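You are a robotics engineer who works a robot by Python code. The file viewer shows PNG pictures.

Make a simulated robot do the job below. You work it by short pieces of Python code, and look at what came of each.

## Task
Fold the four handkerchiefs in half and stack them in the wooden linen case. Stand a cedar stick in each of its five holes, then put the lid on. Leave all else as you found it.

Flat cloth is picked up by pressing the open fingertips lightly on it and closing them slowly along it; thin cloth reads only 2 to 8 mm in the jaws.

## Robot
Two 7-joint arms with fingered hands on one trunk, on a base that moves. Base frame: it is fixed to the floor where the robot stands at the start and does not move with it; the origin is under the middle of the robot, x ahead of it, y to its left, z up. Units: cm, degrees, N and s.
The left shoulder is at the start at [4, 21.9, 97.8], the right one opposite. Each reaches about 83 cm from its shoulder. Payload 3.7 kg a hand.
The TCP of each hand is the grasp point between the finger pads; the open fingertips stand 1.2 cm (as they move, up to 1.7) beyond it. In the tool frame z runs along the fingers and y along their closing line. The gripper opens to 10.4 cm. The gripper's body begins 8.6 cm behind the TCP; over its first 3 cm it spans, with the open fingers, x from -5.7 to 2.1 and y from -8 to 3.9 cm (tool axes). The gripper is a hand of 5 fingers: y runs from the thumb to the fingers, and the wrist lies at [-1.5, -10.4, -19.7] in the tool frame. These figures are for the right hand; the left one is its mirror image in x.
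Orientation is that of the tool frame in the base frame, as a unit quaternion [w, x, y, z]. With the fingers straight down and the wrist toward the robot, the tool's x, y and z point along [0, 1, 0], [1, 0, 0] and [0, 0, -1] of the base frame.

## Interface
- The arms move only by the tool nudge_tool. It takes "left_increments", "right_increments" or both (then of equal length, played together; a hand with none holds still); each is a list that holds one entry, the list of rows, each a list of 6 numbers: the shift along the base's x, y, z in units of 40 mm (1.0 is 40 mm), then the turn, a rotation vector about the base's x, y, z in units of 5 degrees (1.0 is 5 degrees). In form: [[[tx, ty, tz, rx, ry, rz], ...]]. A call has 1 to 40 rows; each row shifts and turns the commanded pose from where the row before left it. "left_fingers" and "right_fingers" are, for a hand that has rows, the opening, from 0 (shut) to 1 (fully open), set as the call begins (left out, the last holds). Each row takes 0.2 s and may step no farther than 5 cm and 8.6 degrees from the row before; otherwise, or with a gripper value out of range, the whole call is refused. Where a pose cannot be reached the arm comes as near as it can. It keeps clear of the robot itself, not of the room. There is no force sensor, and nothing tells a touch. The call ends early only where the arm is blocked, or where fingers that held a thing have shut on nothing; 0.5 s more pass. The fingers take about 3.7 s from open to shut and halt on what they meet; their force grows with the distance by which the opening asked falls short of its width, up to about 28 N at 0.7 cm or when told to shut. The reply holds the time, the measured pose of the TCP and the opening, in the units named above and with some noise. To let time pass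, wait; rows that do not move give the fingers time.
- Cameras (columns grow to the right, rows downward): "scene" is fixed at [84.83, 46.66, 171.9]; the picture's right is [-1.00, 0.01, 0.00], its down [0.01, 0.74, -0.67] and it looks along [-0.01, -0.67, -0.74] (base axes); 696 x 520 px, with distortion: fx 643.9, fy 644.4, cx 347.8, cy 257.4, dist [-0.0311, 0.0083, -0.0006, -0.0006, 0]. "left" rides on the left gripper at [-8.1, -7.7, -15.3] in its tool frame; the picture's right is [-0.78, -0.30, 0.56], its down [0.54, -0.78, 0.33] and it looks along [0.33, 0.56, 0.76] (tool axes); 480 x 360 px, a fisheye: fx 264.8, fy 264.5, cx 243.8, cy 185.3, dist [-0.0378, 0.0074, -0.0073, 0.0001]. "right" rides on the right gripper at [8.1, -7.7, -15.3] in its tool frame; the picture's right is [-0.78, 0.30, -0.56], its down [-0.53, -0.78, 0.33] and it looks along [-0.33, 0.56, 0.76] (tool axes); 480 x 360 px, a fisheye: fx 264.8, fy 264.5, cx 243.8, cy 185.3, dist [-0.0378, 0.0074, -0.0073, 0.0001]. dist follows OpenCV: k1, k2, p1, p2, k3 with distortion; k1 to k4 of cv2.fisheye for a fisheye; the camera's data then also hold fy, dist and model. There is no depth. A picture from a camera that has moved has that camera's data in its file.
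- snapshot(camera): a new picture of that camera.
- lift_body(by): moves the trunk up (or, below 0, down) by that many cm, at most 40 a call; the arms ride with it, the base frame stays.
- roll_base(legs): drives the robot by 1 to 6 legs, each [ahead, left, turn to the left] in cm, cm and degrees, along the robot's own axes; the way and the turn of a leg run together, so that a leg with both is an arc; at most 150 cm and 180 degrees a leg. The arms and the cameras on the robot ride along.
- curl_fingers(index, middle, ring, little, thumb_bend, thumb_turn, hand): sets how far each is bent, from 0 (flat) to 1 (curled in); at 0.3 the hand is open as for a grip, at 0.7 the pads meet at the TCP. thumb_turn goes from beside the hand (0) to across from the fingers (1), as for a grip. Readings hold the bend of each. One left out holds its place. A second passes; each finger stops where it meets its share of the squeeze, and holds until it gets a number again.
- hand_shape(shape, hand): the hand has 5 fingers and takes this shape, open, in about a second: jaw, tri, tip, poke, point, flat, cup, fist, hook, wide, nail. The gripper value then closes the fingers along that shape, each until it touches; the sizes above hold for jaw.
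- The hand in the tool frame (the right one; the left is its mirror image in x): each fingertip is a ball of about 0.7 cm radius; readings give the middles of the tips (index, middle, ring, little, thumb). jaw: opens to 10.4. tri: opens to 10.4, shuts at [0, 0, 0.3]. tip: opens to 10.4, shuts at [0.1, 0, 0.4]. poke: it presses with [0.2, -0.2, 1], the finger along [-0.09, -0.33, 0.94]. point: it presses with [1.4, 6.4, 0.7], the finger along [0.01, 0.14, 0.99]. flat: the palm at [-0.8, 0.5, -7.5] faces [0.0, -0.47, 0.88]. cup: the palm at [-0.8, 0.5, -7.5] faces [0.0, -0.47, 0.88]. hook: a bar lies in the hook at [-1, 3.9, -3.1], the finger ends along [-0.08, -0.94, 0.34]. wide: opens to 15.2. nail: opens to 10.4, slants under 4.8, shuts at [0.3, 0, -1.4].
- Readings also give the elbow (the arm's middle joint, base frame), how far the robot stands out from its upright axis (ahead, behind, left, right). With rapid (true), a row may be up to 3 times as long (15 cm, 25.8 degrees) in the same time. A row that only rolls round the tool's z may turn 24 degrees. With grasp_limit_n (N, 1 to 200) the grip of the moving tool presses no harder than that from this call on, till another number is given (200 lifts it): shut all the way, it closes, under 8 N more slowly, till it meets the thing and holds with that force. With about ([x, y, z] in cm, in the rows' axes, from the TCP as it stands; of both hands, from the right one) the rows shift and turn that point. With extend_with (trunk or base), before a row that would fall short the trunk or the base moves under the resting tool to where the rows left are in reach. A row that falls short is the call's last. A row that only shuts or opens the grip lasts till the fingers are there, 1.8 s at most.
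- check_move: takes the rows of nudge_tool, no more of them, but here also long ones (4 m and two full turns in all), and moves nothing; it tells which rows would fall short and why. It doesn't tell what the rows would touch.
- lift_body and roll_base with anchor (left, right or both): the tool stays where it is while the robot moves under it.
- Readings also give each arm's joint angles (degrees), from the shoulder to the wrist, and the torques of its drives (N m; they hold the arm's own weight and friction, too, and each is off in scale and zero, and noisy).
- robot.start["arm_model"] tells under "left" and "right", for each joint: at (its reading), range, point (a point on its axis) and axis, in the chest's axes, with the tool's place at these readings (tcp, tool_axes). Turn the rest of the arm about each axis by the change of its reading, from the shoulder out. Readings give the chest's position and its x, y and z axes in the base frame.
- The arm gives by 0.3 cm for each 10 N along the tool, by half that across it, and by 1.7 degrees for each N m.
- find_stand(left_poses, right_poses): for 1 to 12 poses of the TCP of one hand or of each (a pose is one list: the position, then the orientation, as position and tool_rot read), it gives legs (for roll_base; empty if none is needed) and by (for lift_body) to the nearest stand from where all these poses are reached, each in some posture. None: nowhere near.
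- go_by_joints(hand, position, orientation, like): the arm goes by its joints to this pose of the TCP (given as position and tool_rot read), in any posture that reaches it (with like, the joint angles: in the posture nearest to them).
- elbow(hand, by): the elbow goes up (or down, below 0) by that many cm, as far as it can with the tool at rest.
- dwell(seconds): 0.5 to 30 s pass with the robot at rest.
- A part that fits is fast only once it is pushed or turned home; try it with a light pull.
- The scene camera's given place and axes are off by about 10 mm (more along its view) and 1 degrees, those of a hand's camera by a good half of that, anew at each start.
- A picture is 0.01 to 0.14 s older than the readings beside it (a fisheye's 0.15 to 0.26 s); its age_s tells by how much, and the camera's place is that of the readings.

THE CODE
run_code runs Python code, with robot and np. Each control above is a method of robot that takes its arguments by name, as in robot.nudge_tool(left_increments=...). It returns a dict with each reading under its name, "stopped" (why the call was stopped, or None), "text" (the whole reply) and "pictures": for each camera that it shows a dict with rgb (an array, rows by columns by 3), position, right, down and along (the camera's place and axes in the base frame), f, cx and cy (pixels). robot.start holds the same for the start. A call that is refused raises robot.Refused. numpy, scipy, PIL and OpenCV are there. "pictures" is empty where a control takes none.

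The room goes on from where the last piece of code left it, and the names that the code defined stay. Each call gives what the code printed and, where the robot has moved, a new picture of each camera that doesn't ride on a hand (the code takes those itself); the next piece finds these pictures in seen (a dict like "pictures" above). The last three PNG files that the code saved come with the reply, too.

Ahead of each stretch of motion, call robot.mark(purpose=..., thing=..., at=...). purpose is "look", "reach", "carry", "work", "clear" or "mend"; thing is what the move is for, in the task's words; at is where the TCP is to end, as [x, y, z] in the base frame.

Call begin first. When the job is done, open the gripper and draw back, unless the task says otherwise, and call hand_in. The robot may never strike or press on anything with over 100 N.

Request:
begin()

```text
The code runs in /workdir/runs/start0.
clock: 0.0
left_position: [45.6, 15.94, 103.91]
left_tool_rot: [0.001, 0.705, 0.709, -0.001]
left_grip_width: 10.37
left_shape: jaw
left_bend: [0.3, 0.3, 0.3, 0.3, 0.3, 0.97]
left_fingertips: [[-0.54, 5.76, 0.32], [1.1, 5.85, 0.35], [2.76, 6.0, -0.05], [4.31, 5.75, -1.92], [-0.04, -5.88, 0.2]]
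left_joint angles: [122.7, 42.7, -80.5, 104.2, 88.4, -97.1, 61.5]
left_joint torques: [12.18, -1.13, 4.64, -1.99, -0.7, 0.28, -0.01]
left_elbow: [24.61, 41.99, 111.41]
right_position: [44.81, -20.13, 102.98]
right_tool_rot: [0.002, 0.705, 0.709, -0.001]
right_grip_width: 10.37
right_shape: jaw
right_bend: [0.3, 0.3, 0.3, 0.3, 0.3, 0.97]
right_fingertips: [[0.62, 5.74, 0.26], [-1.13, 5.89, 0.37], [-2.74, 5.91, 0.0], [-4.26, 5.72, -1.89], [0.03, -5.94, 0.22]]
right_joint angles: [120.0, 49.8, -77.6, 107.8, -92.3, 98.0, -123.0]
right_joint torques: [8.49, -3.64, 4.42, -3.84, -0.43, -0.26, 0.07]
right_elbow: [22.79, -44.89, 109.11]
trunk travel left (down, up): [-21.5, 25.7]
robot x, y, heading: [0.08, -0.22, -0.2]
stands out: [53.0, 43.0, 49.0, 52.0]
chest position: [0.1, -0.04, 97.73]
chest axes: [[1.0, 0.0, -0.0011], [0.0, 1.0, 0.0002], [0.0011, -0.0002, 1.0]]
at 0 s; pictures: scene
```

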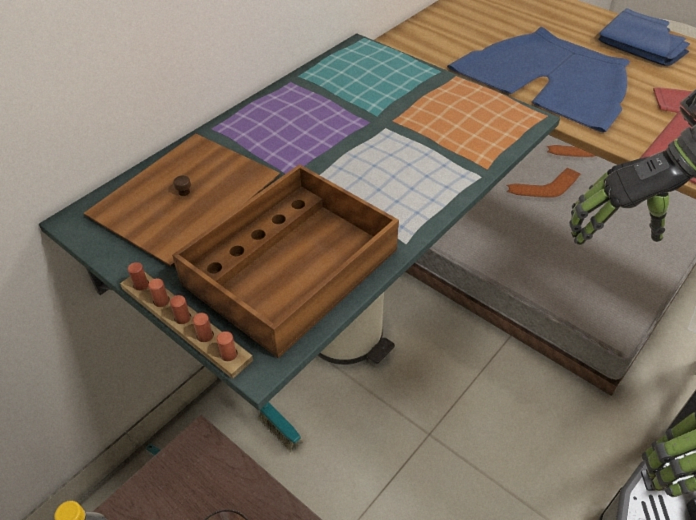

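```python
import json
print(robot.start.keys())
for k,v in robot.start.items():
    if k not in('pictures','text'): print(k, v)
print(robot.start['pictures'].keys())
for k,p in robot.start['pictures'].items():
    print(k,{kk:vv for kk,vv in p.items() if kk!='rgb'})
from PIL import Image
s=robot.snapshot(camera='scene')
print(s.keys()); print(s['text'])
Image.fromarray(s['pictures']['scene']['rgb']).resize((1392,1040),Image.LANCZOS).save('scene2x.png')
for c in ['left','right']:
    p=robot.snapshot(camera=c)['pictures'][c]
    print({kk:vv for kk,vv in p.items() if kk!='rgb'})
    Image.fromarray(p['rgb']).resize((960,720),Image.LANCZOS).save(c+'.png')
```

```text
dict_keys(['stopped', 'text', 'clock', 'left_position', 'left_tool_rot', 'left_grip_width', 'left_shape', 'left_bend', 'left_fingertips', 'left_joint angles', 'left_joint torques', 'left_elbow', 'right_position', 'right_tool_rot', 'right_grip_width', 'right_shape', 'right_bend', 'right_fingertips', 'right_joint angles', 'right_joint torques', 'right_elbow', 'trunk travel left (down, up)', 'robot x, y, heading', 'stands out', 'chest position', 'chest axes', 'pictures', 'arm_model'])
stopped None
clock 0.0
left_position [45.6, 15.94, 103.91]
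left_tool_rot [0.001, 0.705, 0.709, -0.001]
left_grip_width 10.37
left_shape jaw
left_bend [0.3, 0.3, 0.3, 0.3, 0.3, 0.97]
left_fingertips [[-0.54, 5.76, 0.32], [1.1, 5.85, 0.35], [2.76, 6.0, -0.05], [4.31, 5.75, -1.92], [-0.04, -5.88, 0.2]]
left_joint angles [122.7, 42.7, -80.5, 104.2, 88.4, -97.1, 61.5]
left_joint torques [12.18, -1.13, 4.64, -1.99, -0.7, 0.28, -0.01]
left_elbow [24.61, 41.99, 111.41]
right_position [44.81, -20.13, 102.98]
right_tool_rot [0.002, 0.705, 0.709, -0.001]
right_grip_width 10.37
right_shape jaw
right_bend [0.3, 0.3, 0.3, 0.3, 0.3, 0.97]
right_fingertips [[0.62, 5.74, 0.26], [-1.13, 5.89, 0.37], [-2.74, 5.91, 0.0], [-4.26, 5.72, -1.89], [0.03, -5.94, 0.22]]
right_joint angles [120.0, 49.8, -77.6, 107.8, -92.3, 98.0, -123.0]
right_joint torques [8.49, -3.64, 4.42, -3.84, -0.43, -0.26, 0.07]
right_elbow [22.79, -44.89, 109.11]
trunk travel left (down, up) [-21.5, 25.7]
robot x, y, heading [0.08, -0.22, -0.2]
stands out [53.0, 43.0, 49.0, 52.0]
chest position [0.1, -0.04, 97.73]
chest axes [[1.0, 0.0, -0.0011], [0.0, 1.0, 0.0002], [0.0011, -0.0002, 1.0]]
arm_model {'left': {'at': [122.7, 42.67, -80.54, 104.23, 88.43, -97.09, 61.51], 'range': [[-66.0, 170.0], [-23.0, 147.0], [-147.0, 147.0], [2.0, 144.0], [-164.0, 164.0], [-115.0, 115.0], [-172.0, 172.0]], 'point': [[3.89, 15.08, 0.06], [3.89, 21.94, 0.06], [9.77, 28.39, 3.84], [24.45, 41.99, 13.68], [28.75, 34.8, 18.32], [34.86, 17.49, 26.03], [38.18, 17.49, 21.65]], 'axis': [[0.0, -1.0, 0.0002], [-0.5412, 0.0002, 0.8409], [-0.6182, -0.6779, -0.3978], [0.6276, -0.121, -0.7691], [-0.3068, 0.8695, -0.3871], [-0.6981, -0.482, -0.5294], [-0.6041, -0.0003, 0.7969]], 'slides': [False, False, False, False, False, False, False], 'tcp': [45.37, 15.97, 6.34], 'tool_axes': [[-0.0047, 1.0, -0.0032], [1.0, 0.0047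, 0.0029], [0.0029, -0.0032, -1.0]]}, 'right': {'at': [120.0, 49.84, -77.58, 107.81, -92.3, 98.02, -123.03], 'range': [[-66.0, 170.0], [-23.0, 147.0], [-147.0, 147.0], [2.0, 144.0], [-164.0, 164.0], [-115.0, 115.0], [-172.0, 172.0]], 'point': [[3.89, -15.04, 0.07], [3.89, -21.89, 0.07], [9.2, -29.16, 3.14], [22.67, -44.87, 11.44], [27.26, -38.13, 16.47], [34.07, -21.54, 25.12], [37.39, -21.54, 20.74]], 'axis': [[0.0, -1.0, 0.0002], [0.501, -0.0002, -0.8655], [0.5581, -0.7642, 0.3232], [-0.6316, -0.1386, 0.7628], [0.3417, 0.8334, 0.4343], [-0.6701, 0.5401, -0.5092], [0.6049, -0.0004, -0.7963]], 'slides': [False, False, False, False, False, False, False], 'tcp': [44.58, -20.07, 5.43], 'tool_axes': [[-0.0045, 1.0, -0.0039], [1.0, 0.0046, 0.0038], [0.0038, -0.0039, -1.0]]}}
dict_keys(['scene', 'right', 'left'])
scene {'position': array([ 84.83,  46.66, 171.9 ]), 'right': array([-1.    ,  0.0081,  0.    ]), 'down': array([ 0.006 ,  0.7389, -0.6737]), 'along': array([-0.0055, -0.6737, -0.739 ]), 'f': 643.9, 'cx': 347.8, 'cy': 257.4, 'fy': 644.4, 'dist': array([-0.0311,  0.0083, -0.0006, -0.0006,  0.    ]), 'model': 'radial', 'age_s': 0.048}
right {'position': array([ 37.  , -11.96, 118.2 ]), 'right': array([ 0.2988, -0.7726,  0.5601]), 'down': array([-0.7734, -0.54  , -0.3323]), 'along': array([ 0.5592, -0.3339, -0.7588]), 'f': 264.8, 'cx': 243.8, 'cy': 185.3, 'fy': 264.5, 'dist': array([-0.0378,  0.0074, -0.0073,  0.0001]), 'model': 'fisheye', 'age_s': 0.21}
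left {'position': array([ 38.09,   7.86, 119.2 ]), 'right': array([-0.2914, -0.7792, -0.5548]), 'down': array([-0.7791,  0.5298, -0.3349]), 'along': array([ 0.555 ,  0.3347, -0.7615]), 'f': 264.8, 'cx': 243.8, 'cy': 185.3, 'fy': 264.5, 'dist': array([-0.0378,  0.0074, -0.0073,  0.0001]), 'model': 'fisheye', 'age_s': 0.228}
dict_keys(['stopped', 'text', 'taken', 'pictures'])
taken
{'position': array([ 38.09,   7.86, 119.2 ]), 'right': array([-0.2914, -0.7792, -0.5548]), 'down': array([-0.7791,  0.5298, -0.3349]), 'along': array([ 0.555 ,  0.3347, -0.7615]), 'f': 264.8, 'cx': 243.8, 'cy': 185.3, 'fy': 264.5, 'dist': array([-0.0378,  0.0074, -0.0073,  0.0001]), 'model': 'fisheye', 'age_s': 0.228}
{'position': array([ 37.  , -11.96, 118.2 ]), 'right': array([ 0.2988, -0.7726,  0.5601]), 'down': array([-0.7734, -0.54  , -0.3323]), 'along': array([ 0.5592, -0.3339, -0.7588]), 'f': 264.8, 'cx': 243.8, 'cy': 185.3, 'fy': 264.5, 'dist': array([-0.0378,  0.0074, -0.0073,  0.0001]), 'model': 'fisheye', 'age_s': 0.21}
at 0 s; pictures: scene2x.png, left.png, right.png
```

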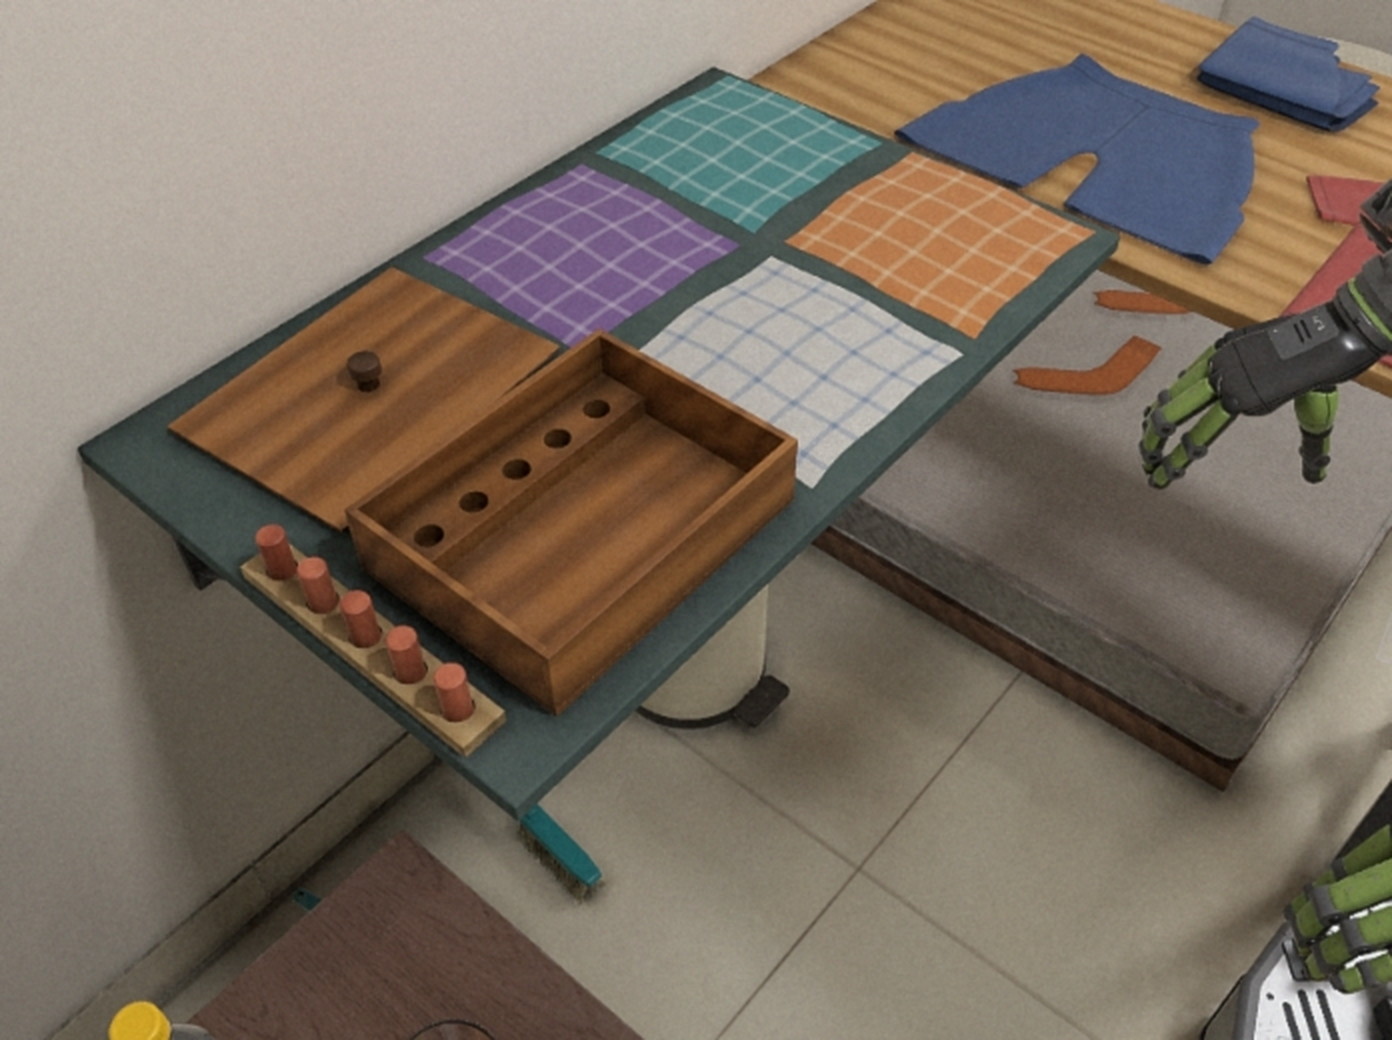

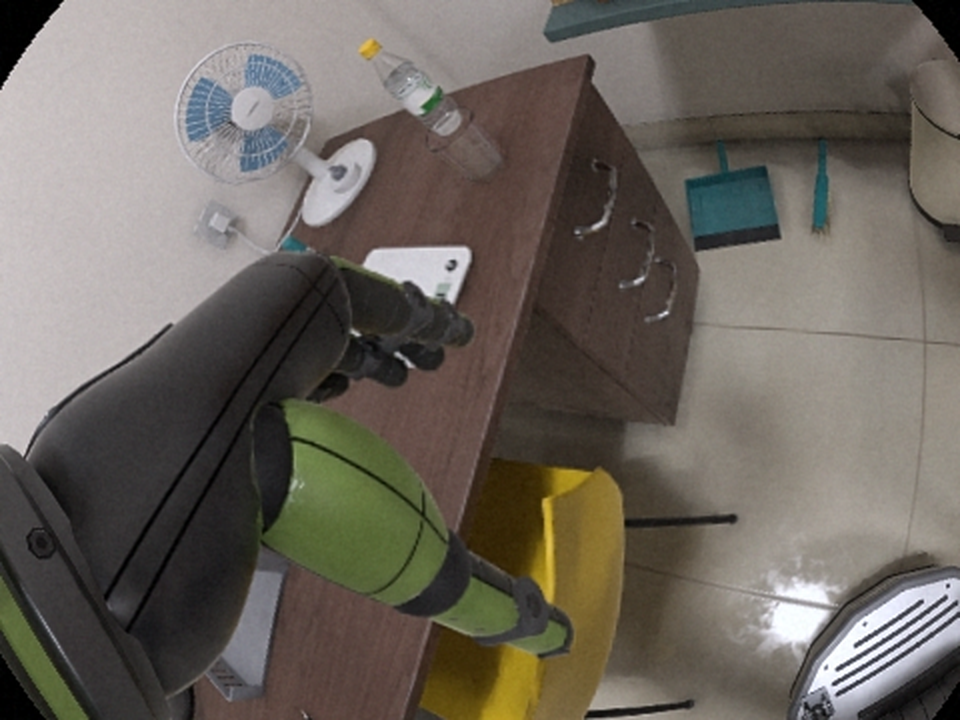

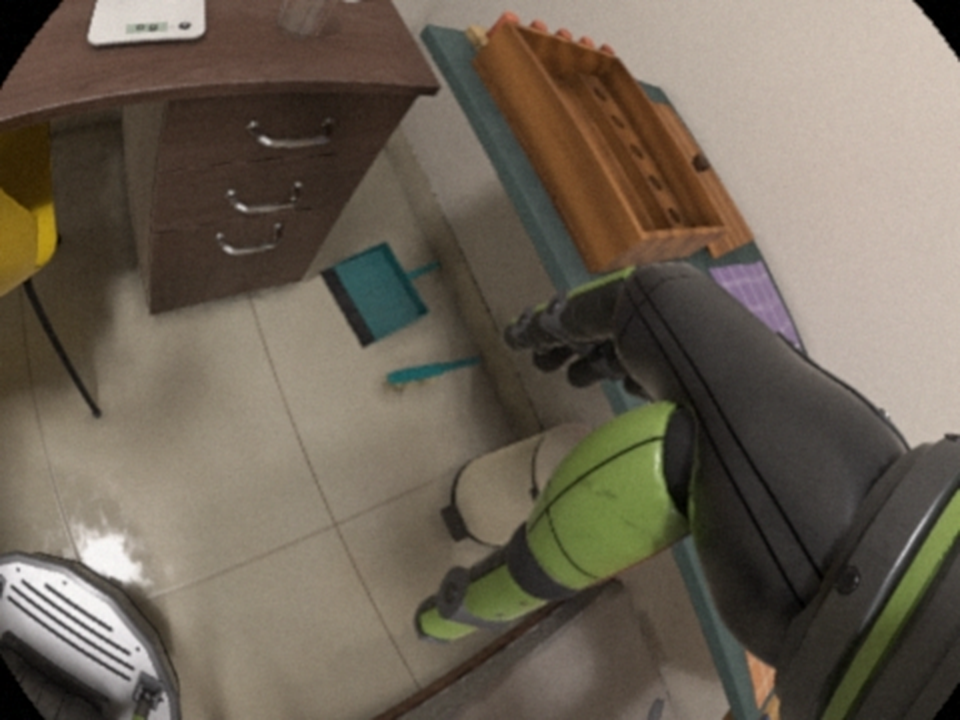

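```python
import cv2, numpy as np
from PIL import Image, ImageDraw
from scipy.spatial.transform import Rotation as Rot
np.set_printoptions(precision=2,suppress=True,linewidth=160)
def Kof(p): return np.array([[p['f'],0,p['cx']],[0,p.get('fy',p['f']),p['cy']],[0,0,1.]])
def Rof(p): 
    M=np.array([p['right'],p['down'],p['along']],float).T
    u,_,vt=np.linalg.svd(M); return u@vt
def ray(p,uv):
    uv=np.array(uv,float).reshape(-1,1,2)
    if p['model']=='fisheye': n=cv2.fisheye.undistortPoints(uv,Kof(p),np.array(p['dist'][:4],float))
    else: n=cv2.undistortPoints(uv,Kof(p),np.array(p['dist'],float))
    n=n.reshape(-1,2); d=np.c_[n,np.ones(len(n))]@Rof(p).T
    return d/np.linalg.norm(d,axis=1,keepdims=True)
def onz(p,uv,z):
    d=ray(p,uv); o=np.array(p['position'],float); t=(z-o[2])/d[:,2]; return o+d*t[:,None]
def proj(p,X):
    X=np.array(X,float).reshape(-1,3); c=(X-np.array(p['position']))@Rof(p)
    if p['model']=='fisheye':
        r=np.hypot(c[:,0],c[:,1]); th=np.arctan2(r,c[:,2]); k=p['dist']
        td=th*(1+k[0]*th**2+k[1]*th**4+k[2]*th**6+k[3]*th**8); s=td/np.maximum(r,1e-9)
        return np.c_[p['f']*c[:,0]*s+p['cx'],p['fy']*c[:,1]*s+p['cy']]
    uv,_=cv2.projectPoints(c,np.zeros(3),np.zeros(3),Kof(p),np.array(p['dist'],float)); return uv.reshape(-1,2)
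def tri(obs):
    A=np.zeros((3,3));b=np.zeros(3);L=[]
    for p,uv in obs:
        d=ray(p,uv)[0];o=np.array(p['position'],float);M=np.eye(3)-np.outer(d,d);A+=M;b+=M@o;L.append((M,o))
    X=np.linalg.solve(A,b); return X,[round(float(np.linalg.norm(M@(X-o))),2) for M,o in L]
def crop(p,box,s,name,marks=None,grid=True):
    x0,y0,x1,y1=box
    im=Image.fromarray(p['rgb']).crop(box).resize((int((x1-x0)*s),int((y1-y0)*s)),Image.BICUBIC)
    d=ImageDraw.Draw(im)
    if grid:
        st=10 if (x1-x0)<200 else 20
        for x in range((x0//st+1)*st,x1,st):
            X=(x-x0+.5)*s; d.line([X,0,X,8],fill=(255,255,0)); d.text((X-8,9),str(x),fill=(255,255,0))
        for y in range((y0//st+1)*st,y1,st):
            Y=(y-y0+.5)*s; d.line([0,Y,8,Y],fill=(255,255,0)); d.text((9,Y-5),str(y),fill=(255,255,0))
    if marks is not None:
        for u,v in np.array(marks).reshape(-1,2):
            X=(u-x0+.5)*s;Y=(v-y0+.5)*s
            d.line([X-5,Y,X+5,Y],fill=(0,255,0));d.line([X,Y-5,X,Y+5],fill=(0,255,0))
    im.save(name)
def snap(c,n=1):
    ps=[robot.snapshot(camera=c)['pictures'][c] for _ in range(n)]
    p=dict(ps[-1]); p['rgb']=np.mean([q['rgb'].astype(float) for q in ps],0).round().astype(np.uint8); return p
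S0=snap('scene',6);R0=snap('right',6);L0=snap('left',6)
crop(S0,(30,120,420,430),3.5,'a.png')
crop(R0,(190,0,420,200),6,'b.png')
crop(S0,(190,20,580,260),3.5,'c.png')
```

```text
at 0 s; pictures: a.png, b.png, c.png
```

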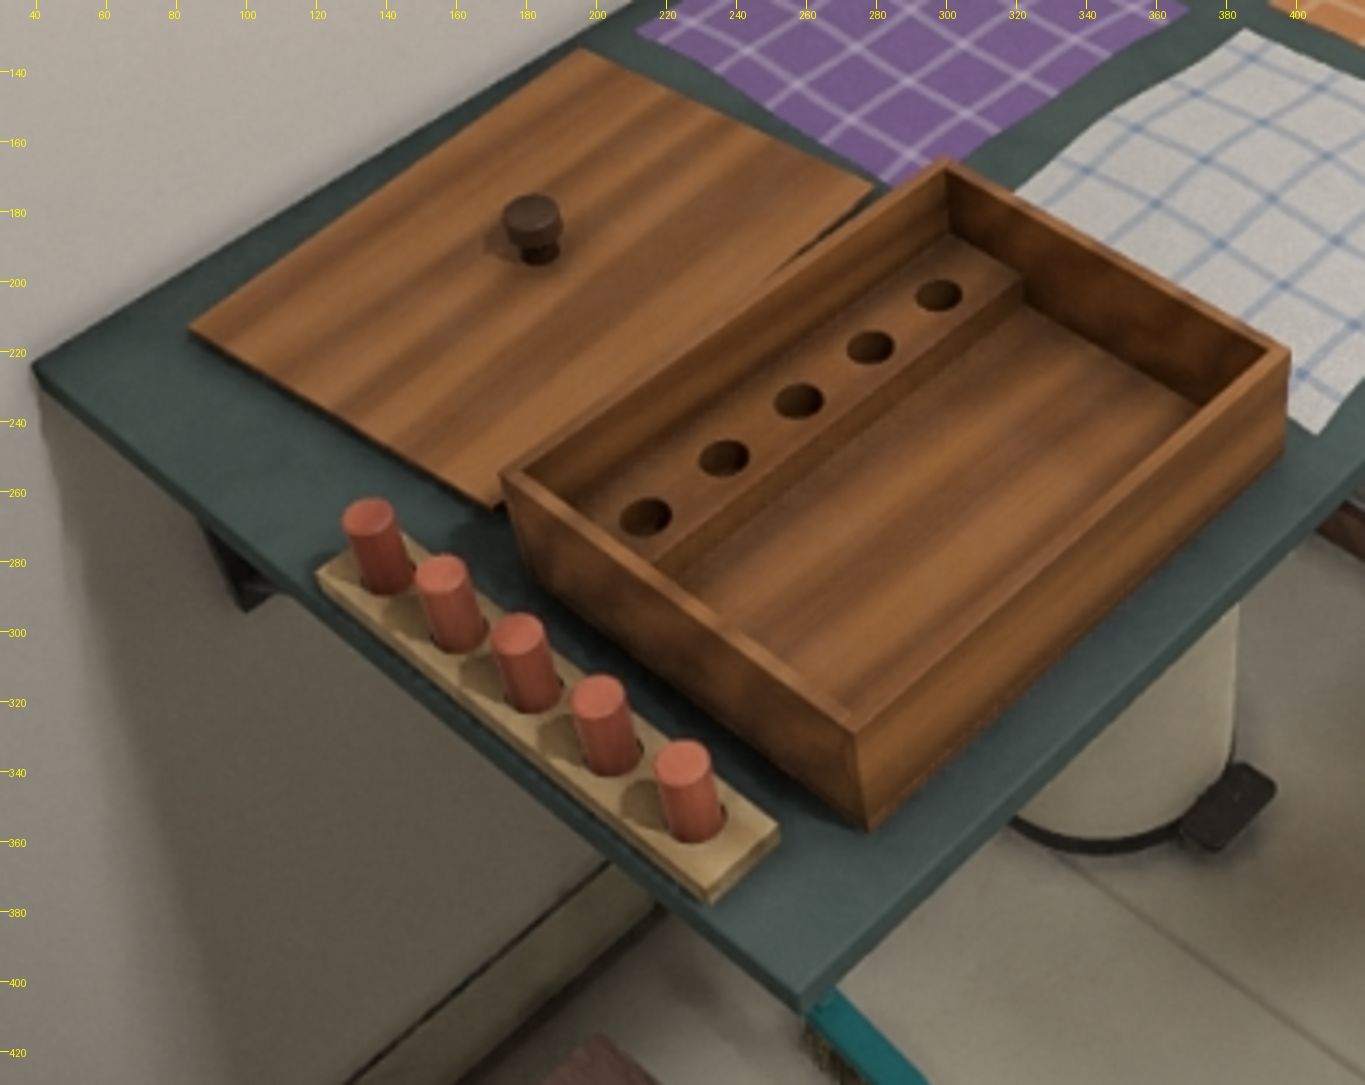

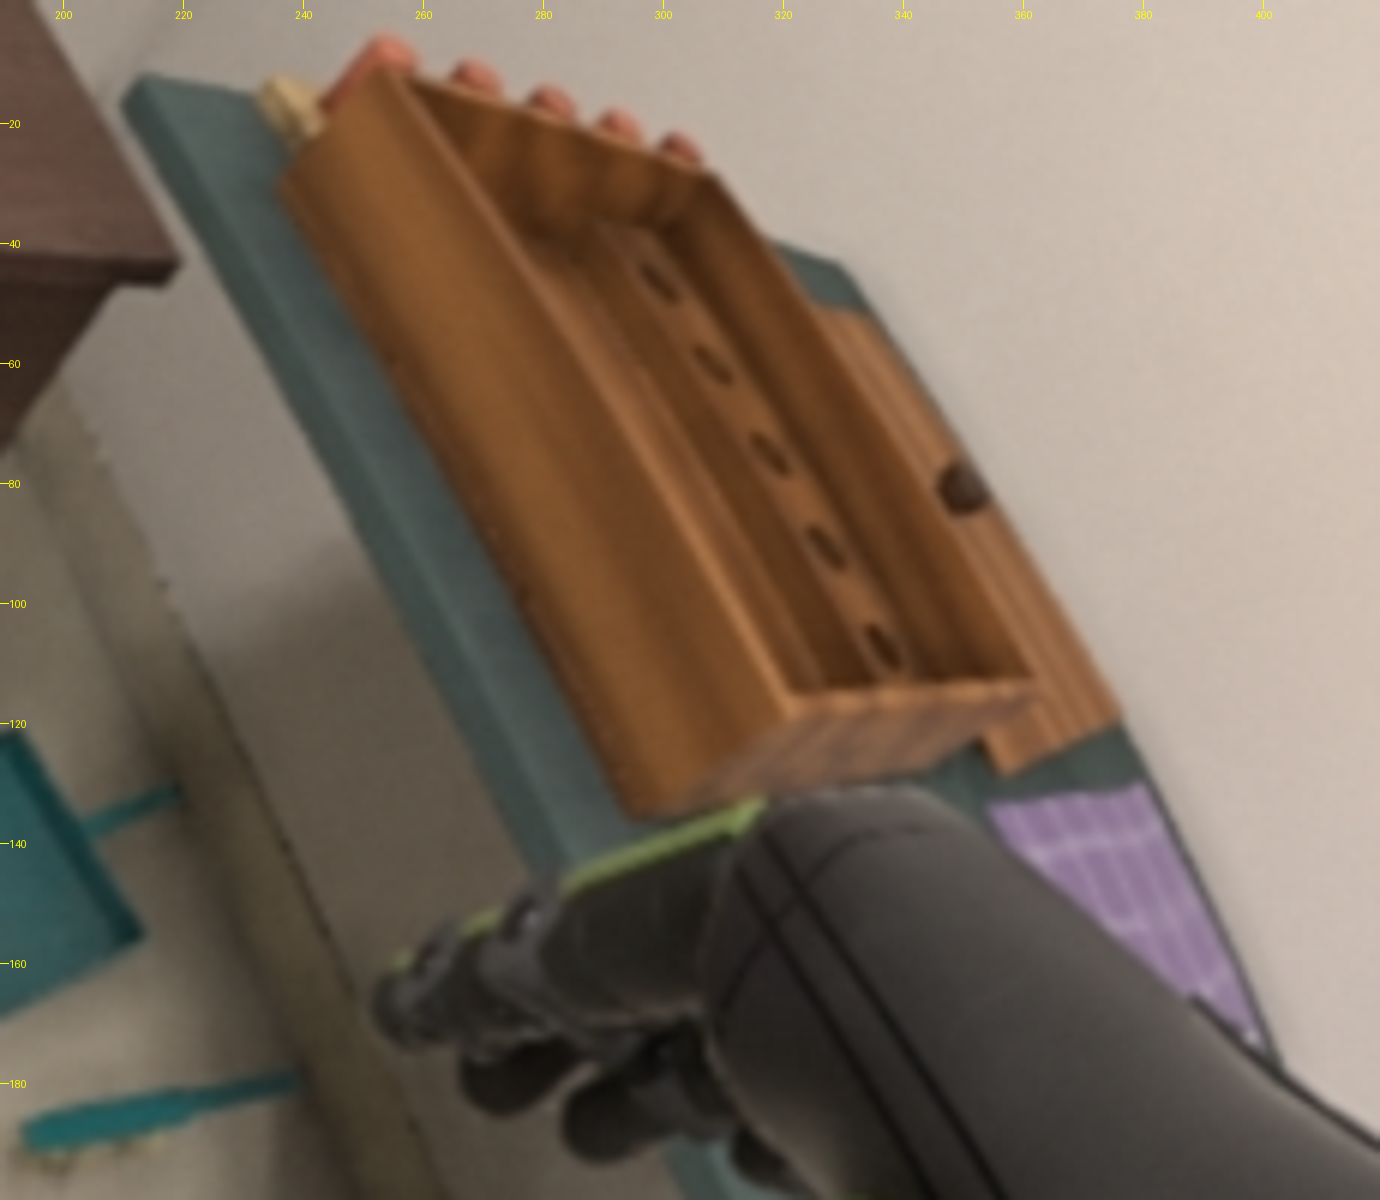

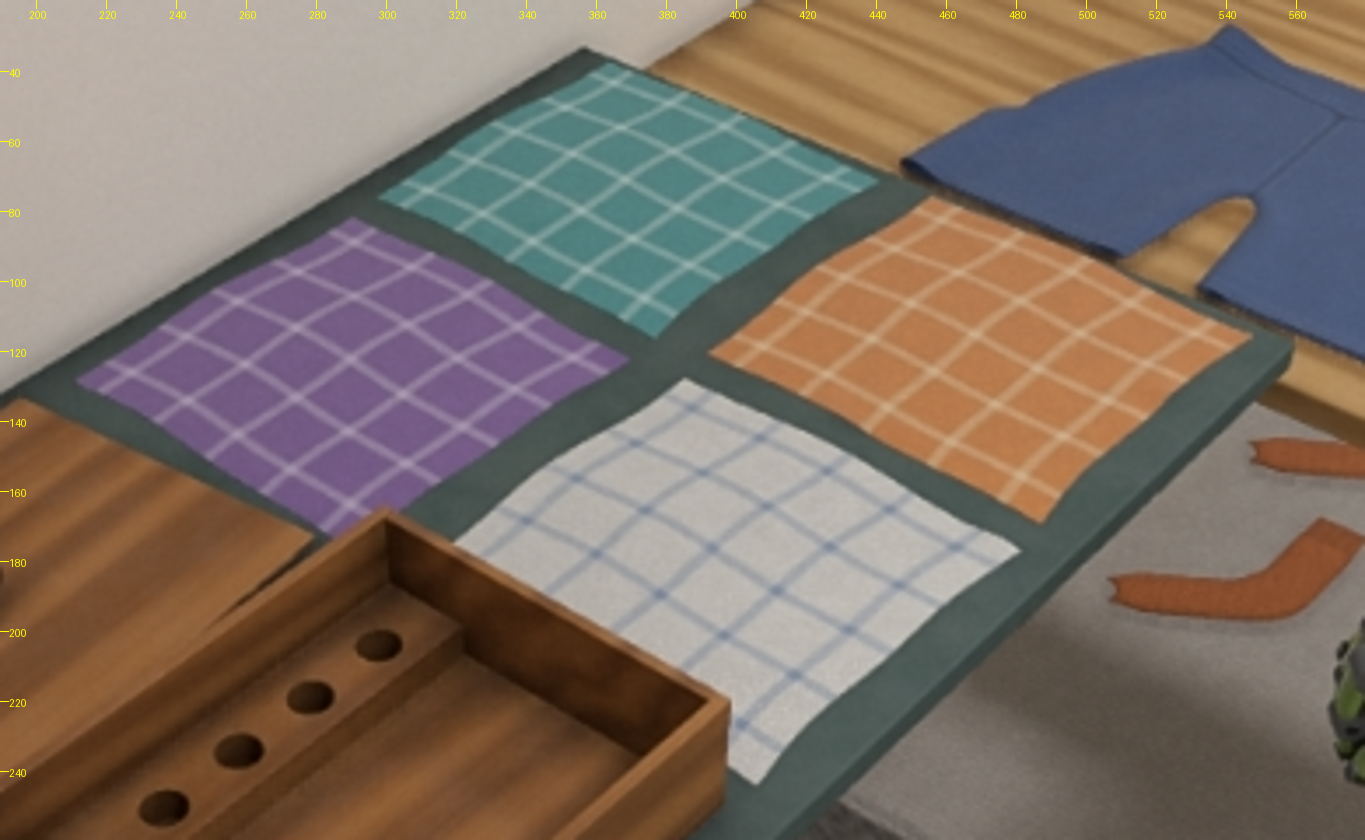

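```python
def sa(x,y): return (30+x/3.5-.5,120+y/3.5-.5)
def sb(x,y): return (190+x/6-.5,0+y/6-.5)
def sc(x,y): return (190+x/3.5-.5,20+y/3.5-.5)
pairs={'shelf FL top':(sa(802,992),sb(147,72)),
'shelf BL':(sa(32,368),sb(838,262)),
'case FL bot':(sa(870,831),sb(278,188)),
'case FR bot':(sa(1284,452),sb(635,820)),
'case FR top':(sa(1291,351),sb(790,716)),
'case BR top':(sa(947,156),sb(1038,682)),
'case BL top':(sa(499,471),sb(718,173)),
'case FL top':(sa(856,730),sb(390,72)),
'h1':(sa(646,517),sb(658,280)),'h2':(sa(724,458),sb(713,365)),'h3':(sa(799,401),sb(770,455)),'h4':(sa(870,347),sb(826,548)),'h5':(sa(939,295),sb(882,647)),
'knob':(sa(532,215),sb(970,485)),
'lid BL':(sa(188,328),sb(862,314)),'lid BR':(sa(582,47),sb(1122,720)),'lid FR':(sa(874,184),sb(1005,775)),
'purple BL':(sc(76,381),sb(1143,782)),
's1':(sa(683,762),sb(392,48)),'s5':(sa(369,516),sb(683,142))}
for k,(a,b) in pairs.items():
    print(k,*tri([(S0,a),(R0,b)]))
```

```text
shelf FL top [97.55 -1.29 87.66] [0.01, 0.01]
shelf BL [141.29 -37.79  88.29] [0.3, 0.3]
case FL bot [95.13 -8.98 88.06] [0.07, 0.07]
case FR bot [ 75.61 -31.3   88.75] [0.1, 0.1]
case FR top [ 75.65 -31.29  95.78] [0.02, 0.02]
case BR top [ 92.83 -45.08  96.16] [0.34, 0.34]
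case BL top [112.53 -23.51  95.6 ] [0.25, 0.25]
case FL top [95.17 -9.3  95.17] [0.05, 0.05]
h1 [106.54 -24.48  91.28] [0.24, 0.24]
h2 [103.27 -28.43  91.21] [0.19, 0.19]
h3 [ 99.94 -32.34  91.23] [0.14, 0.14]
h4 [ 96.63 -36.11  91.32] [0.13, 0.13]
h5 [ 93.27 -39.85  91.43] [0.13, 0.13]
knob [115.35 -45.49  92.17] [0.16, 0.16]
lid BL [133.12 -39.46  89.35] [0.43, 0.43]
lid BR [115.92 -63.81  89.52] [0.2, 0.2]
lid FR [ 97.55 -51.16  89.48] [0.11, 0.11]
purple BL [113.11 -66.43  88.93] [0.06, 0.06]
s1 [102.5   -8.57  93.47] [0.35, 0.35]
s5 [118.63 -22.1   93.87] [0.42, 0.42]
at 0 s; pictures: none, as the robot has not moved
```

```python
Z=88.2
C=onz(S0,[sa(802,992),sa(32,368),sc(584,46),sc(1294,338)],Z)
print(C)
for i in range(4):
    d=C[(i+1)%4]-C[i]; print(np.linalg.norm(d),np.degrees(np.arctan2(d[1],d[0])))
def topview(p,z,o,ang,ur,vr,s,name,marks=None):
    # u: depth into shelf (up in picture), v: left
    ea=np.array([np.cos(np.radians(ang)),np.sin(np.radians(ang)),0]);el=np.array([-ea[1],ea[0],0])
    U=np.arange(ur[1],ur[0],-1/s);V=np.arange(vr[1],vr[0],-1/s)
    VV,UU=np.meshgrid(V,U)
    X=np.array([o[0],o[1],z])+UU[...,None]*ea+VV[...,None]*el
    uv=proj(p,X.reshape(-1,3)).reshape(len(U),len(V),2).astype(np.float32)
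    im=Image.fromarray(cv2.remap(p['rgb'],uv[...,0],uv[...,1],cv2.INTER_CUBIC))
    d=ImageDraw.Draw(im)
    st=5 if ur[1]-ur[0]>25 else 2
    for u in range(int(np.ceil(ur[0]/st))*st,int(ur[1])+1,st):
        y=(ur[1]-u)*s; d.line([0,y,10,y],fill=(255,255,0)); d.text((12,y-5),str(u),fill=(255,255,0))
        for v in range(int(np.ceil(vr[0]/st))*st,int(vr[1])+1,st):
            x=(vr[1]-v)*s; d.ellipse([x-1,y-1,x+1,y+1],fill=(255,255,0))
    for v in range(int(np.ceil(vr[0]/st))*st,int(vr[1])+1,st):
        x=(vr[1]-v)*s; d.line([x,0,x,10],fill=(255,255,0)); d.text((x-8,12),str(v),fill=(255,255,0))
    if marks is not None:
        for m in marks:
            x=(vr[1]-m[1])*s;y=(ur[1]-m[0])*s; d.line([x-6,y,x+6,y],fill=(255,0,0));d.line([x,y-6,x,y+6],fill=(255,0,0))
    if name: im.save(name)
    return np.array(im)
ang=-39.8
topview(S0,Z,C[0],ang,(-10,65),(-105,10),12,'a.png');
# floor plan
topview(S0,0,(0,0),0,(-40,180),(-170,60),4,'b.png');
topview(R0,0,(0,0),0,(-40,180),(-130,100),4,'c.png');
```

```text
[[  97.47   -0.99   88.2 ]
 [ 141.52  -38.31   88.2 ]
 [  81.34 -108.36   88.2 ]
 [  37.09  -71.51   88.2 ]]
57.73229202236086 -40.27362421711869
92.34991857669472 -130.66235066551704
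57.58137117086975 140.21096110074978
92.8359959499509 49.43410149831254
at 0 s; pictures: a.png, b.png, c.png
```

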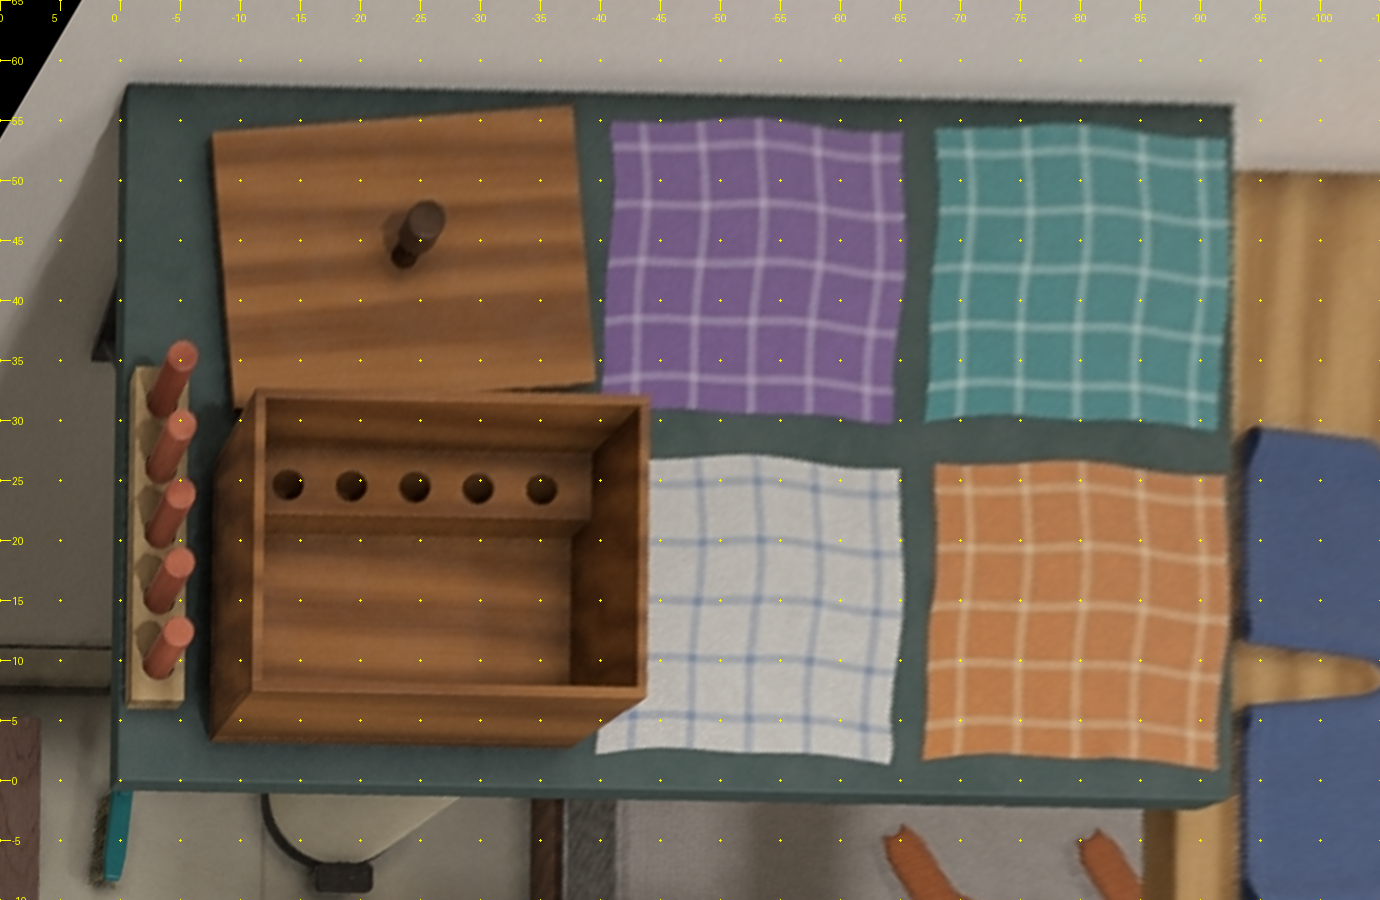

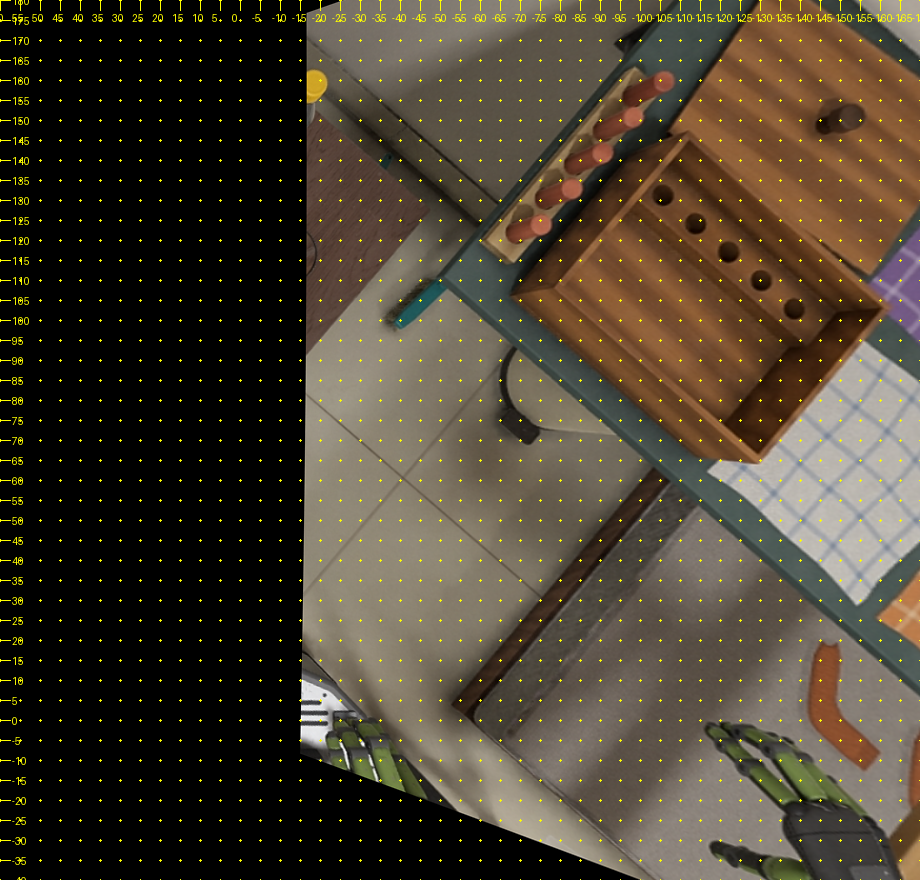

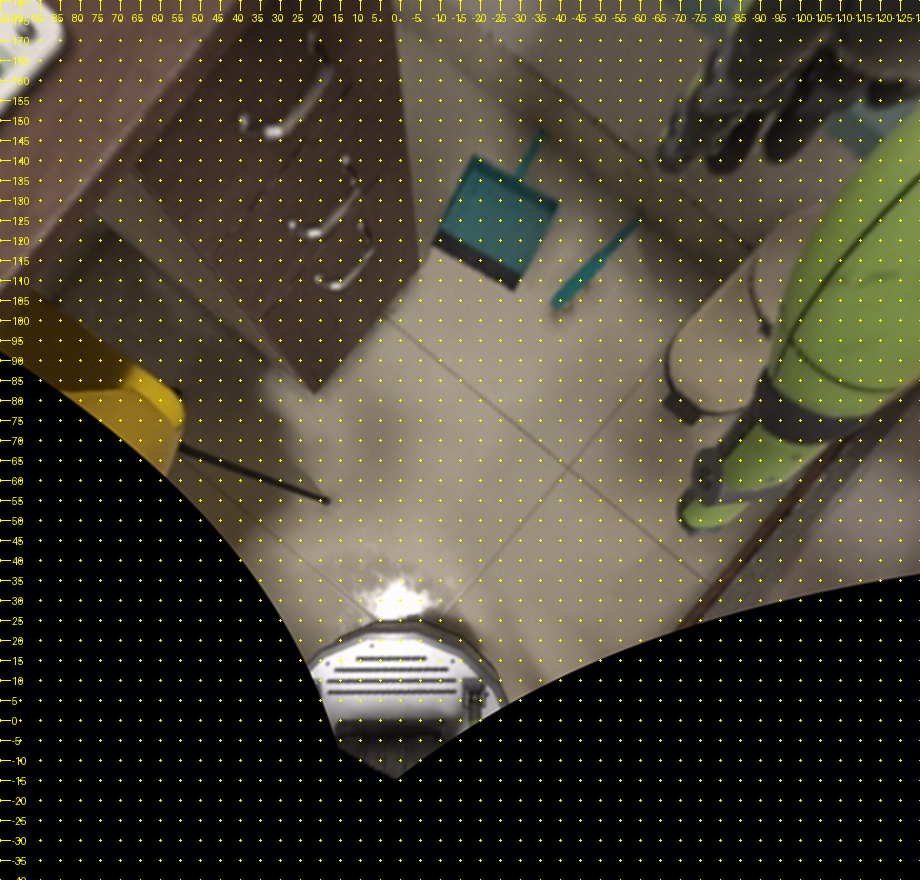

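```python
import time
ANG=-40.4; O=np.array([97.47,-0.99,0.])
RS=Rot.from_euler('z',ANG,degrees=True)
def W(u,v,z): return O+RS.apply([u,v,z])
def Sf(X): return RS.inv().apply(np.array(X,float)-O)
def q2R(q): return Rot.from_quat([q[1],q[2],q[3],q[0]])
def R2q(R): q=R.as_quat(); return [float(q[3]),float(q[0]),float(q[1]),float(q[2])]
RD=Rot.from_matrix(np.array([[0,1,0],[1,0,0],[0,0,-1.]]).T)
def ori(yaw=0,pitch=0,roll=0):
    # in shelf axes: yaw about z, pitch about v (+: wrist goes forward), roll about u (+: wrist goes right)
    return Rot.from_euler('z',yaw,degrees=True)*Rot.from_euler('y',pitch,degrees=True)*Rot.from_euler('x',roll,degrees=True)*RD
cl={'white':[sc(686,378),sc(1021,550),sc(758,785)],'orange':[sc(707,353),sc(931,196),sc(1254,337),sc(1043,523)],
'purple':[sc(76,381),sc(352,217),sc(631,359)],'teal':[sc(377,197),sc(607,61),sc(880,181),sc(656,339)]}
for k,v in cl.items(): print(k,Sf(onz(S0,v,88.4)))
for k,(a,b) in pairs.items(): print(k,Sf(tri([(S0,a),(R0,b)])[0]))
print('robot',Sf([0,0,0]))
st=robot.start
def chk(stand,lift,Ls,Rs):
    # emulate stand (u,v,heading) and lift from the present start posture
    Rh=Rot.from_euler('z',stand[2],degrees=True).inv()
    out={}
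    for h,ps in(('left',Ls),('right',Rs)):
        if ps is None: continue
        p=np.array(st[h+'_position']);R=q2R(st[h+'_tool_rot']);rows=[]
        for P,Q in ps:
            p2=Rh.apply(np.array(P,float)-[stand[0],stand[1],lift]);R2=Rh*Q
            rows.append(list((p2-p)/4)+list(np.degrees((R2*R.inv()).as_rotvec())/5));p,R=p2,R2
        out[h+'_increments']=[[[float(x) for x in r] for r in rows]]
    return robot.check_move(**out)
for half in (11,10,9,8,7):
    r=chk((-25,-53,0),18,[((14.5,-53+half,89),ori())],[((14.5,-53-half,89),ori())])
    print(half,r['text'])
print(r.keys())
```

```text
white [[ 26.4  -64.48  88.4 ]
 [  1.96 -63.9   88.4 ]
 [  2.47 -39.5   88.4 ]]
orange [[ 26.98 -67.38  88.4 ]
 [ 26.21 -91.43  88.4 ]
 [  1.62 -91.    88.4 ]
 [  2.25 -66.75  88.4 ]]
purple [[ 54.99 -40.2   88.4 ]
 [ 54.48 -64.32  88.4 ]
 [ 30.22 -63.84  88.4 ]]
teal [[ 54.87 -67.18  88.4 ]
 [ 54.39 -91.32  88.4 ]
 [ 29.92 -90.75  88.4 ]
 [ 30.33 -66.49  88.4 ]]
shelf FL top [ 0.25 -0.18 87.66]
shelf BL [57.22  0.38 88.29]
case FL bot [ 3.4  -7.6  88.06]
case FR bot [  3.   -37.25  88.75]
case FR top [  3.02 -37.22  95.78]
case BR top [ 25.04 -36.58  96.16]
case BL top [26.06 -7.39 95.6 ]
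case FL top [ 3.64 -7.82 95.17]
h1 [ 22.13 -12.01  91.28]
h2 [ 22.2  -17.14  91.21]
h3 [ 22.2  -22.27  91.23]
h4 [ 22.12 -27.29  91.32]
h5 [ 21.99 -32.32  91.43]
knob [ 42.46 -22.3   92.17]
lid BL [52.08 -6.2  89.35]
lid BR [ 54.77 -35.89  89.52]
lid FR [ 32.58 -38.16  89.48]
purple BL [ 54.32 -39.7   88.93]
s1 [ 8.74 -2.51 93.47]
s5 [29.79 -2.37 93.87]
robot [-74.87 -62.42   0.  ]
11 every row is in reach
left fingertips at the last pose, as now bent (base frame): [[45.2, 10.4, 70.8], [45.3, 12.1, 70.7], [45.4, 13.8, 71.1], [45.1, 15.3, 73.0], [33.5, 11.0, 70.9]]
right fingertips at the last pose, as now bent (base frame): [[45.2, -10.4, 70.8], [45.3, -12.1, 70.7], [45.3, -13.8, 71.1], [45.1, -15.3, 73.0], [33.5, -11.0, 70.9]]
10 every row is in reach
left fingertips at the last pose, as now bent (base frame): [[45.2, 9.4, 70.8], [45.3, 11.1, 70.7], [45.4, 12.8, 71.1], [45.1, 14.3, 73.0], [33.5, 10.0, 70.9]]
right fingertips at the last pose, as now bent (base frame): [[45.2, -9.4, 70.8], [45.3, -11.1, 70.7], [45.3, -12.8, 71.1], [45.1, -14.3, 73.0], [33.5, -10.0, 70.9]]
9 every row is in reach
left fingertips at the last pose, as now bent (base frame): [[45.2, 8.4, 70.8], [45.3, 10.1, 70.7], [45.4, 11.8, 71.1], [45.1, 13.3, 73.0], [33.5, 9.0, 70.9]]
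right fingertips at the last pose, as now bent (base frame): [[45.2, -8.4, 70.8], [45.3, -10.1, 70.7], [45.3, -11.8, 71.1], [45.1, -13.3, 73.0], [33.5, -9.0, 70.9]]
8 every row is in reach
left fingertips at the last pose, as now bent (base frame): [[45.2, 7.4, 70.8], [45.3, 9.1, 70.7], [45.4, 10.8, 71.1], [45.1, 12.3, 73.0], [33.5, 8.0, 70.9]]
right fingertips at the last pose, as now bent (base frame): [[45.2, -7.4, 70.8], [45.3, -9.1, 70.7], [45.3, -10.8, 71.1], [45.1, -12.3, 73.0], [33.5, -8.0, 70.9]]
7 every row is in reach
left fingertips at the last pose, as now bent (base frame): [[45.2, 6.4, 70.8], [45.3, 8.1, 70.7], [45.4, 9.8, 71.1], [45.1, 11.3, 73.0], [33.5, 7.0, 70.9]]
right fingertips at the last pose, as now bent (base frame): [[45.2, -6.4, 70.8], [45.3, -8.1, 70.7], [45.3, -9.8, 71.1], [45.1, -11.3, 73.0], [33.5, -7.0, 70.9]]
dict_keys(['stopped', 'text', 'every row is in reach', 'left fingertips at the last pose, as now bent (base frame)', 'right fingertips at the last pose, as now bent (base frame)', 'pictures'])
at 0 s; pictures: scene
```

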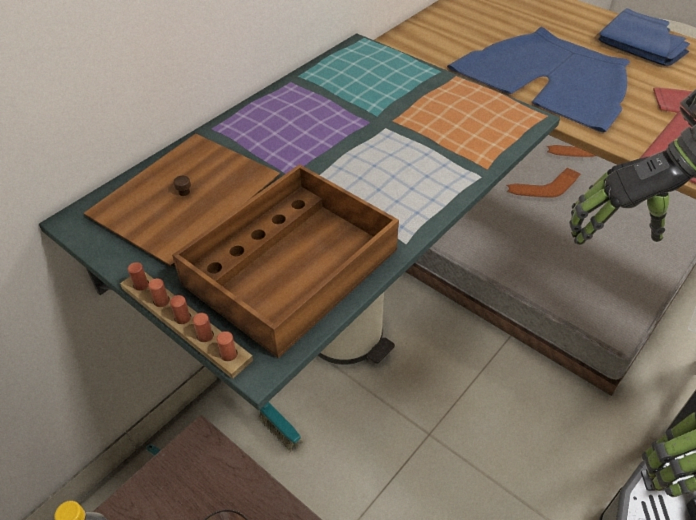

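```python
def short(r): return ' | '.join(l for l in r['text'].split('\n') if 'fingertips' not in l)
for half in (6,5,4,3,2,1):
    r=chk((-25,-53,0),18,[((14.5,-53+half,89),ori())],[((14.5,-53-half,89),ori())])
    print(half,short(r))
tg={'white':(14.4,-52,89),'orange':(14.3,-79.1,89),'purple':(42.6,-52,89),'teal':(42.4,-79,89),'case0':(4,-22.4,100),'case1':(18,-22.4,91)}
for stand in [(-25,-50,0),(-25,-40,0),(-25,-62,0)]:
  for k,(u,v,z) in tg.items():
    r=chk(stand,18,[((u,v+8,z),ori())],[((u,v-8,z),ori())])
    print(stand,k,short(r))
```

```text
6 every row is in reach
5 every row is in reach
4 every row is in reach
3 every row is in reach
2 right hand would fall short: row 1 (row 1: the arm would meet the other arm; short by 1.2 cm and 0.0 degrees; another posture of the arm reaches the last pose; with extend_with the robot looks for a place from which the rows are in reach)
1 left hand would fall short: row 1 (row 1: the arm would meet the other arm; short by 2.4 cm and 0.0 degrees; another posture of the arm reaches the last pose; with extend_with the robot looks for a place from which the rows are in reach) | right hand would fall short: row 1 (row 1: the arm would meet the other arm; short by 3.2 cm and 0.0 degrees; another posture of the arm reaches the last pose; with extend_with the robot looks for a place from which the rows are in reach)
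(-25, -50, 0) white every row is in reach
(-25, -50, 0) orange every row is in reach
(-25, -50, 0) purple every row is in reach
(-25, -50, 0) teal left hand would fall short: row 1 (row 1: joint 2 at its end (1 is at the shoulder); short by 9.0 cm and 0.0 degrees; no clear posture reaches the last pose from here; it does with the base 20.0 cm ahead and 0.0 to the left; with extend_with the robot looks for a place from which the rows are in reach)
(-25, -50, 0) case0 left hand would fall short: row 1 (row 1: joint 4 at its end (1 is at the shoulder); short by 6.8 cm and 0.0 degrees; the last pose is in reach with the trunk moved by -5.0 cm; with extend_with the robot looks for a place from which the rows are in reach)
(-25, -50, 0) case1 every row is in reach
(-25, -40, 0) white every row is in reach
(-25, -40, 0) orange left hand would fall short: row 1 (row 1: joint 2 at its end (1 is at the shoulder); short by 9.5 cm and 0.0 degrees; no clear posture reaches the last pose from here; it does with the base 0.0 cm ahead and -10.0 to the left; it does with the tool turned by [-30.0, 0.0, 0.0] degrees about the base axes; with extend_with the robot looks for a place from which the rows are in reach)
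(-25, -40, 0) purple every row is in reach
(-25, -40, 0) teal left hand would fall short: row 1 (row 1: joint 2 at its end (1 is at the shoulder); short by 18.0 cm and 0.0 degrees; no clear posture reaches the last pose from here; it does with the base 14.1 cm ahead and -14.1 to the left; with extend_with the robot looks for a place from which the rows are in reach) | right hand would fall short: row 1 (row 1: joint 7 at its end (1 is at the shoulder); short by 5.7 cm and 0.0 degrees; another posture of the arm reaches the last pose; with extend_with the robot looks for a place from which the rows are in reach)
(-25, -40, 0) case0 left hand would fall short: row 1 (row 1: joint 4 at its end (1 is at the shoulder); short by 9.5 cm and 0.0 degrees; the last pose is in reach with the trunk moved by -15.0 cm; with extend_with the robot looks for a place from which the rows are in reach)
(-25, -40, 0) case1 every row is in reach
(-25, -62, 0) white every row is in reach
(-25, -62, 0) orange every row is in reach
(-25, -62, 0) purple every row is in reach
(-25, -62, 0) teal every row is in reach
(-25, -62, 0) case0 right hand would fall short: row 1 (row 1: the arm would meet the robot's body; short by 11.9 cm and 0.0 degrees; no clear posture reaches the last pose from here; it does with the base 0.0 cm ahead and 20.0 to the left; with extend_with the robot looks for a place from which the rows are in reach)
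(-25, -62, 0) case1 right hand would fall short: row 1 (row 1: joint 2 at its end (1 is at the shoulder); short by 9.5 cm and 0.0 degrees; no clear posture reaches the last pose from here; it does with the base 0.0 cm ahead and 10.0 to the left; it does with the tool turned by [30.0, 0.0, 0.0] degrees about the base axes; with extend_with the robot looks for a place from which the rows are in reach)
at 0 s; pictures: scene
```

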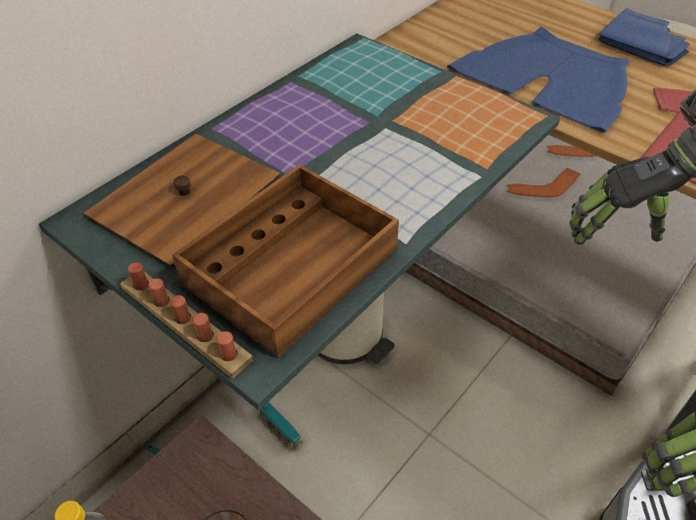

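```python
crop(L0,(180,0,480,360),3.2,'a.png')
crop(R0,(0,0,260,360),3.2,'b.png')
crop(S0,(540,60,696,520),2.4,'c.png',marks=proj(S0,[R0['position'],st['right_position']]))
```

```text
at 0 s; pictures: a.png, b.png, c.png
```

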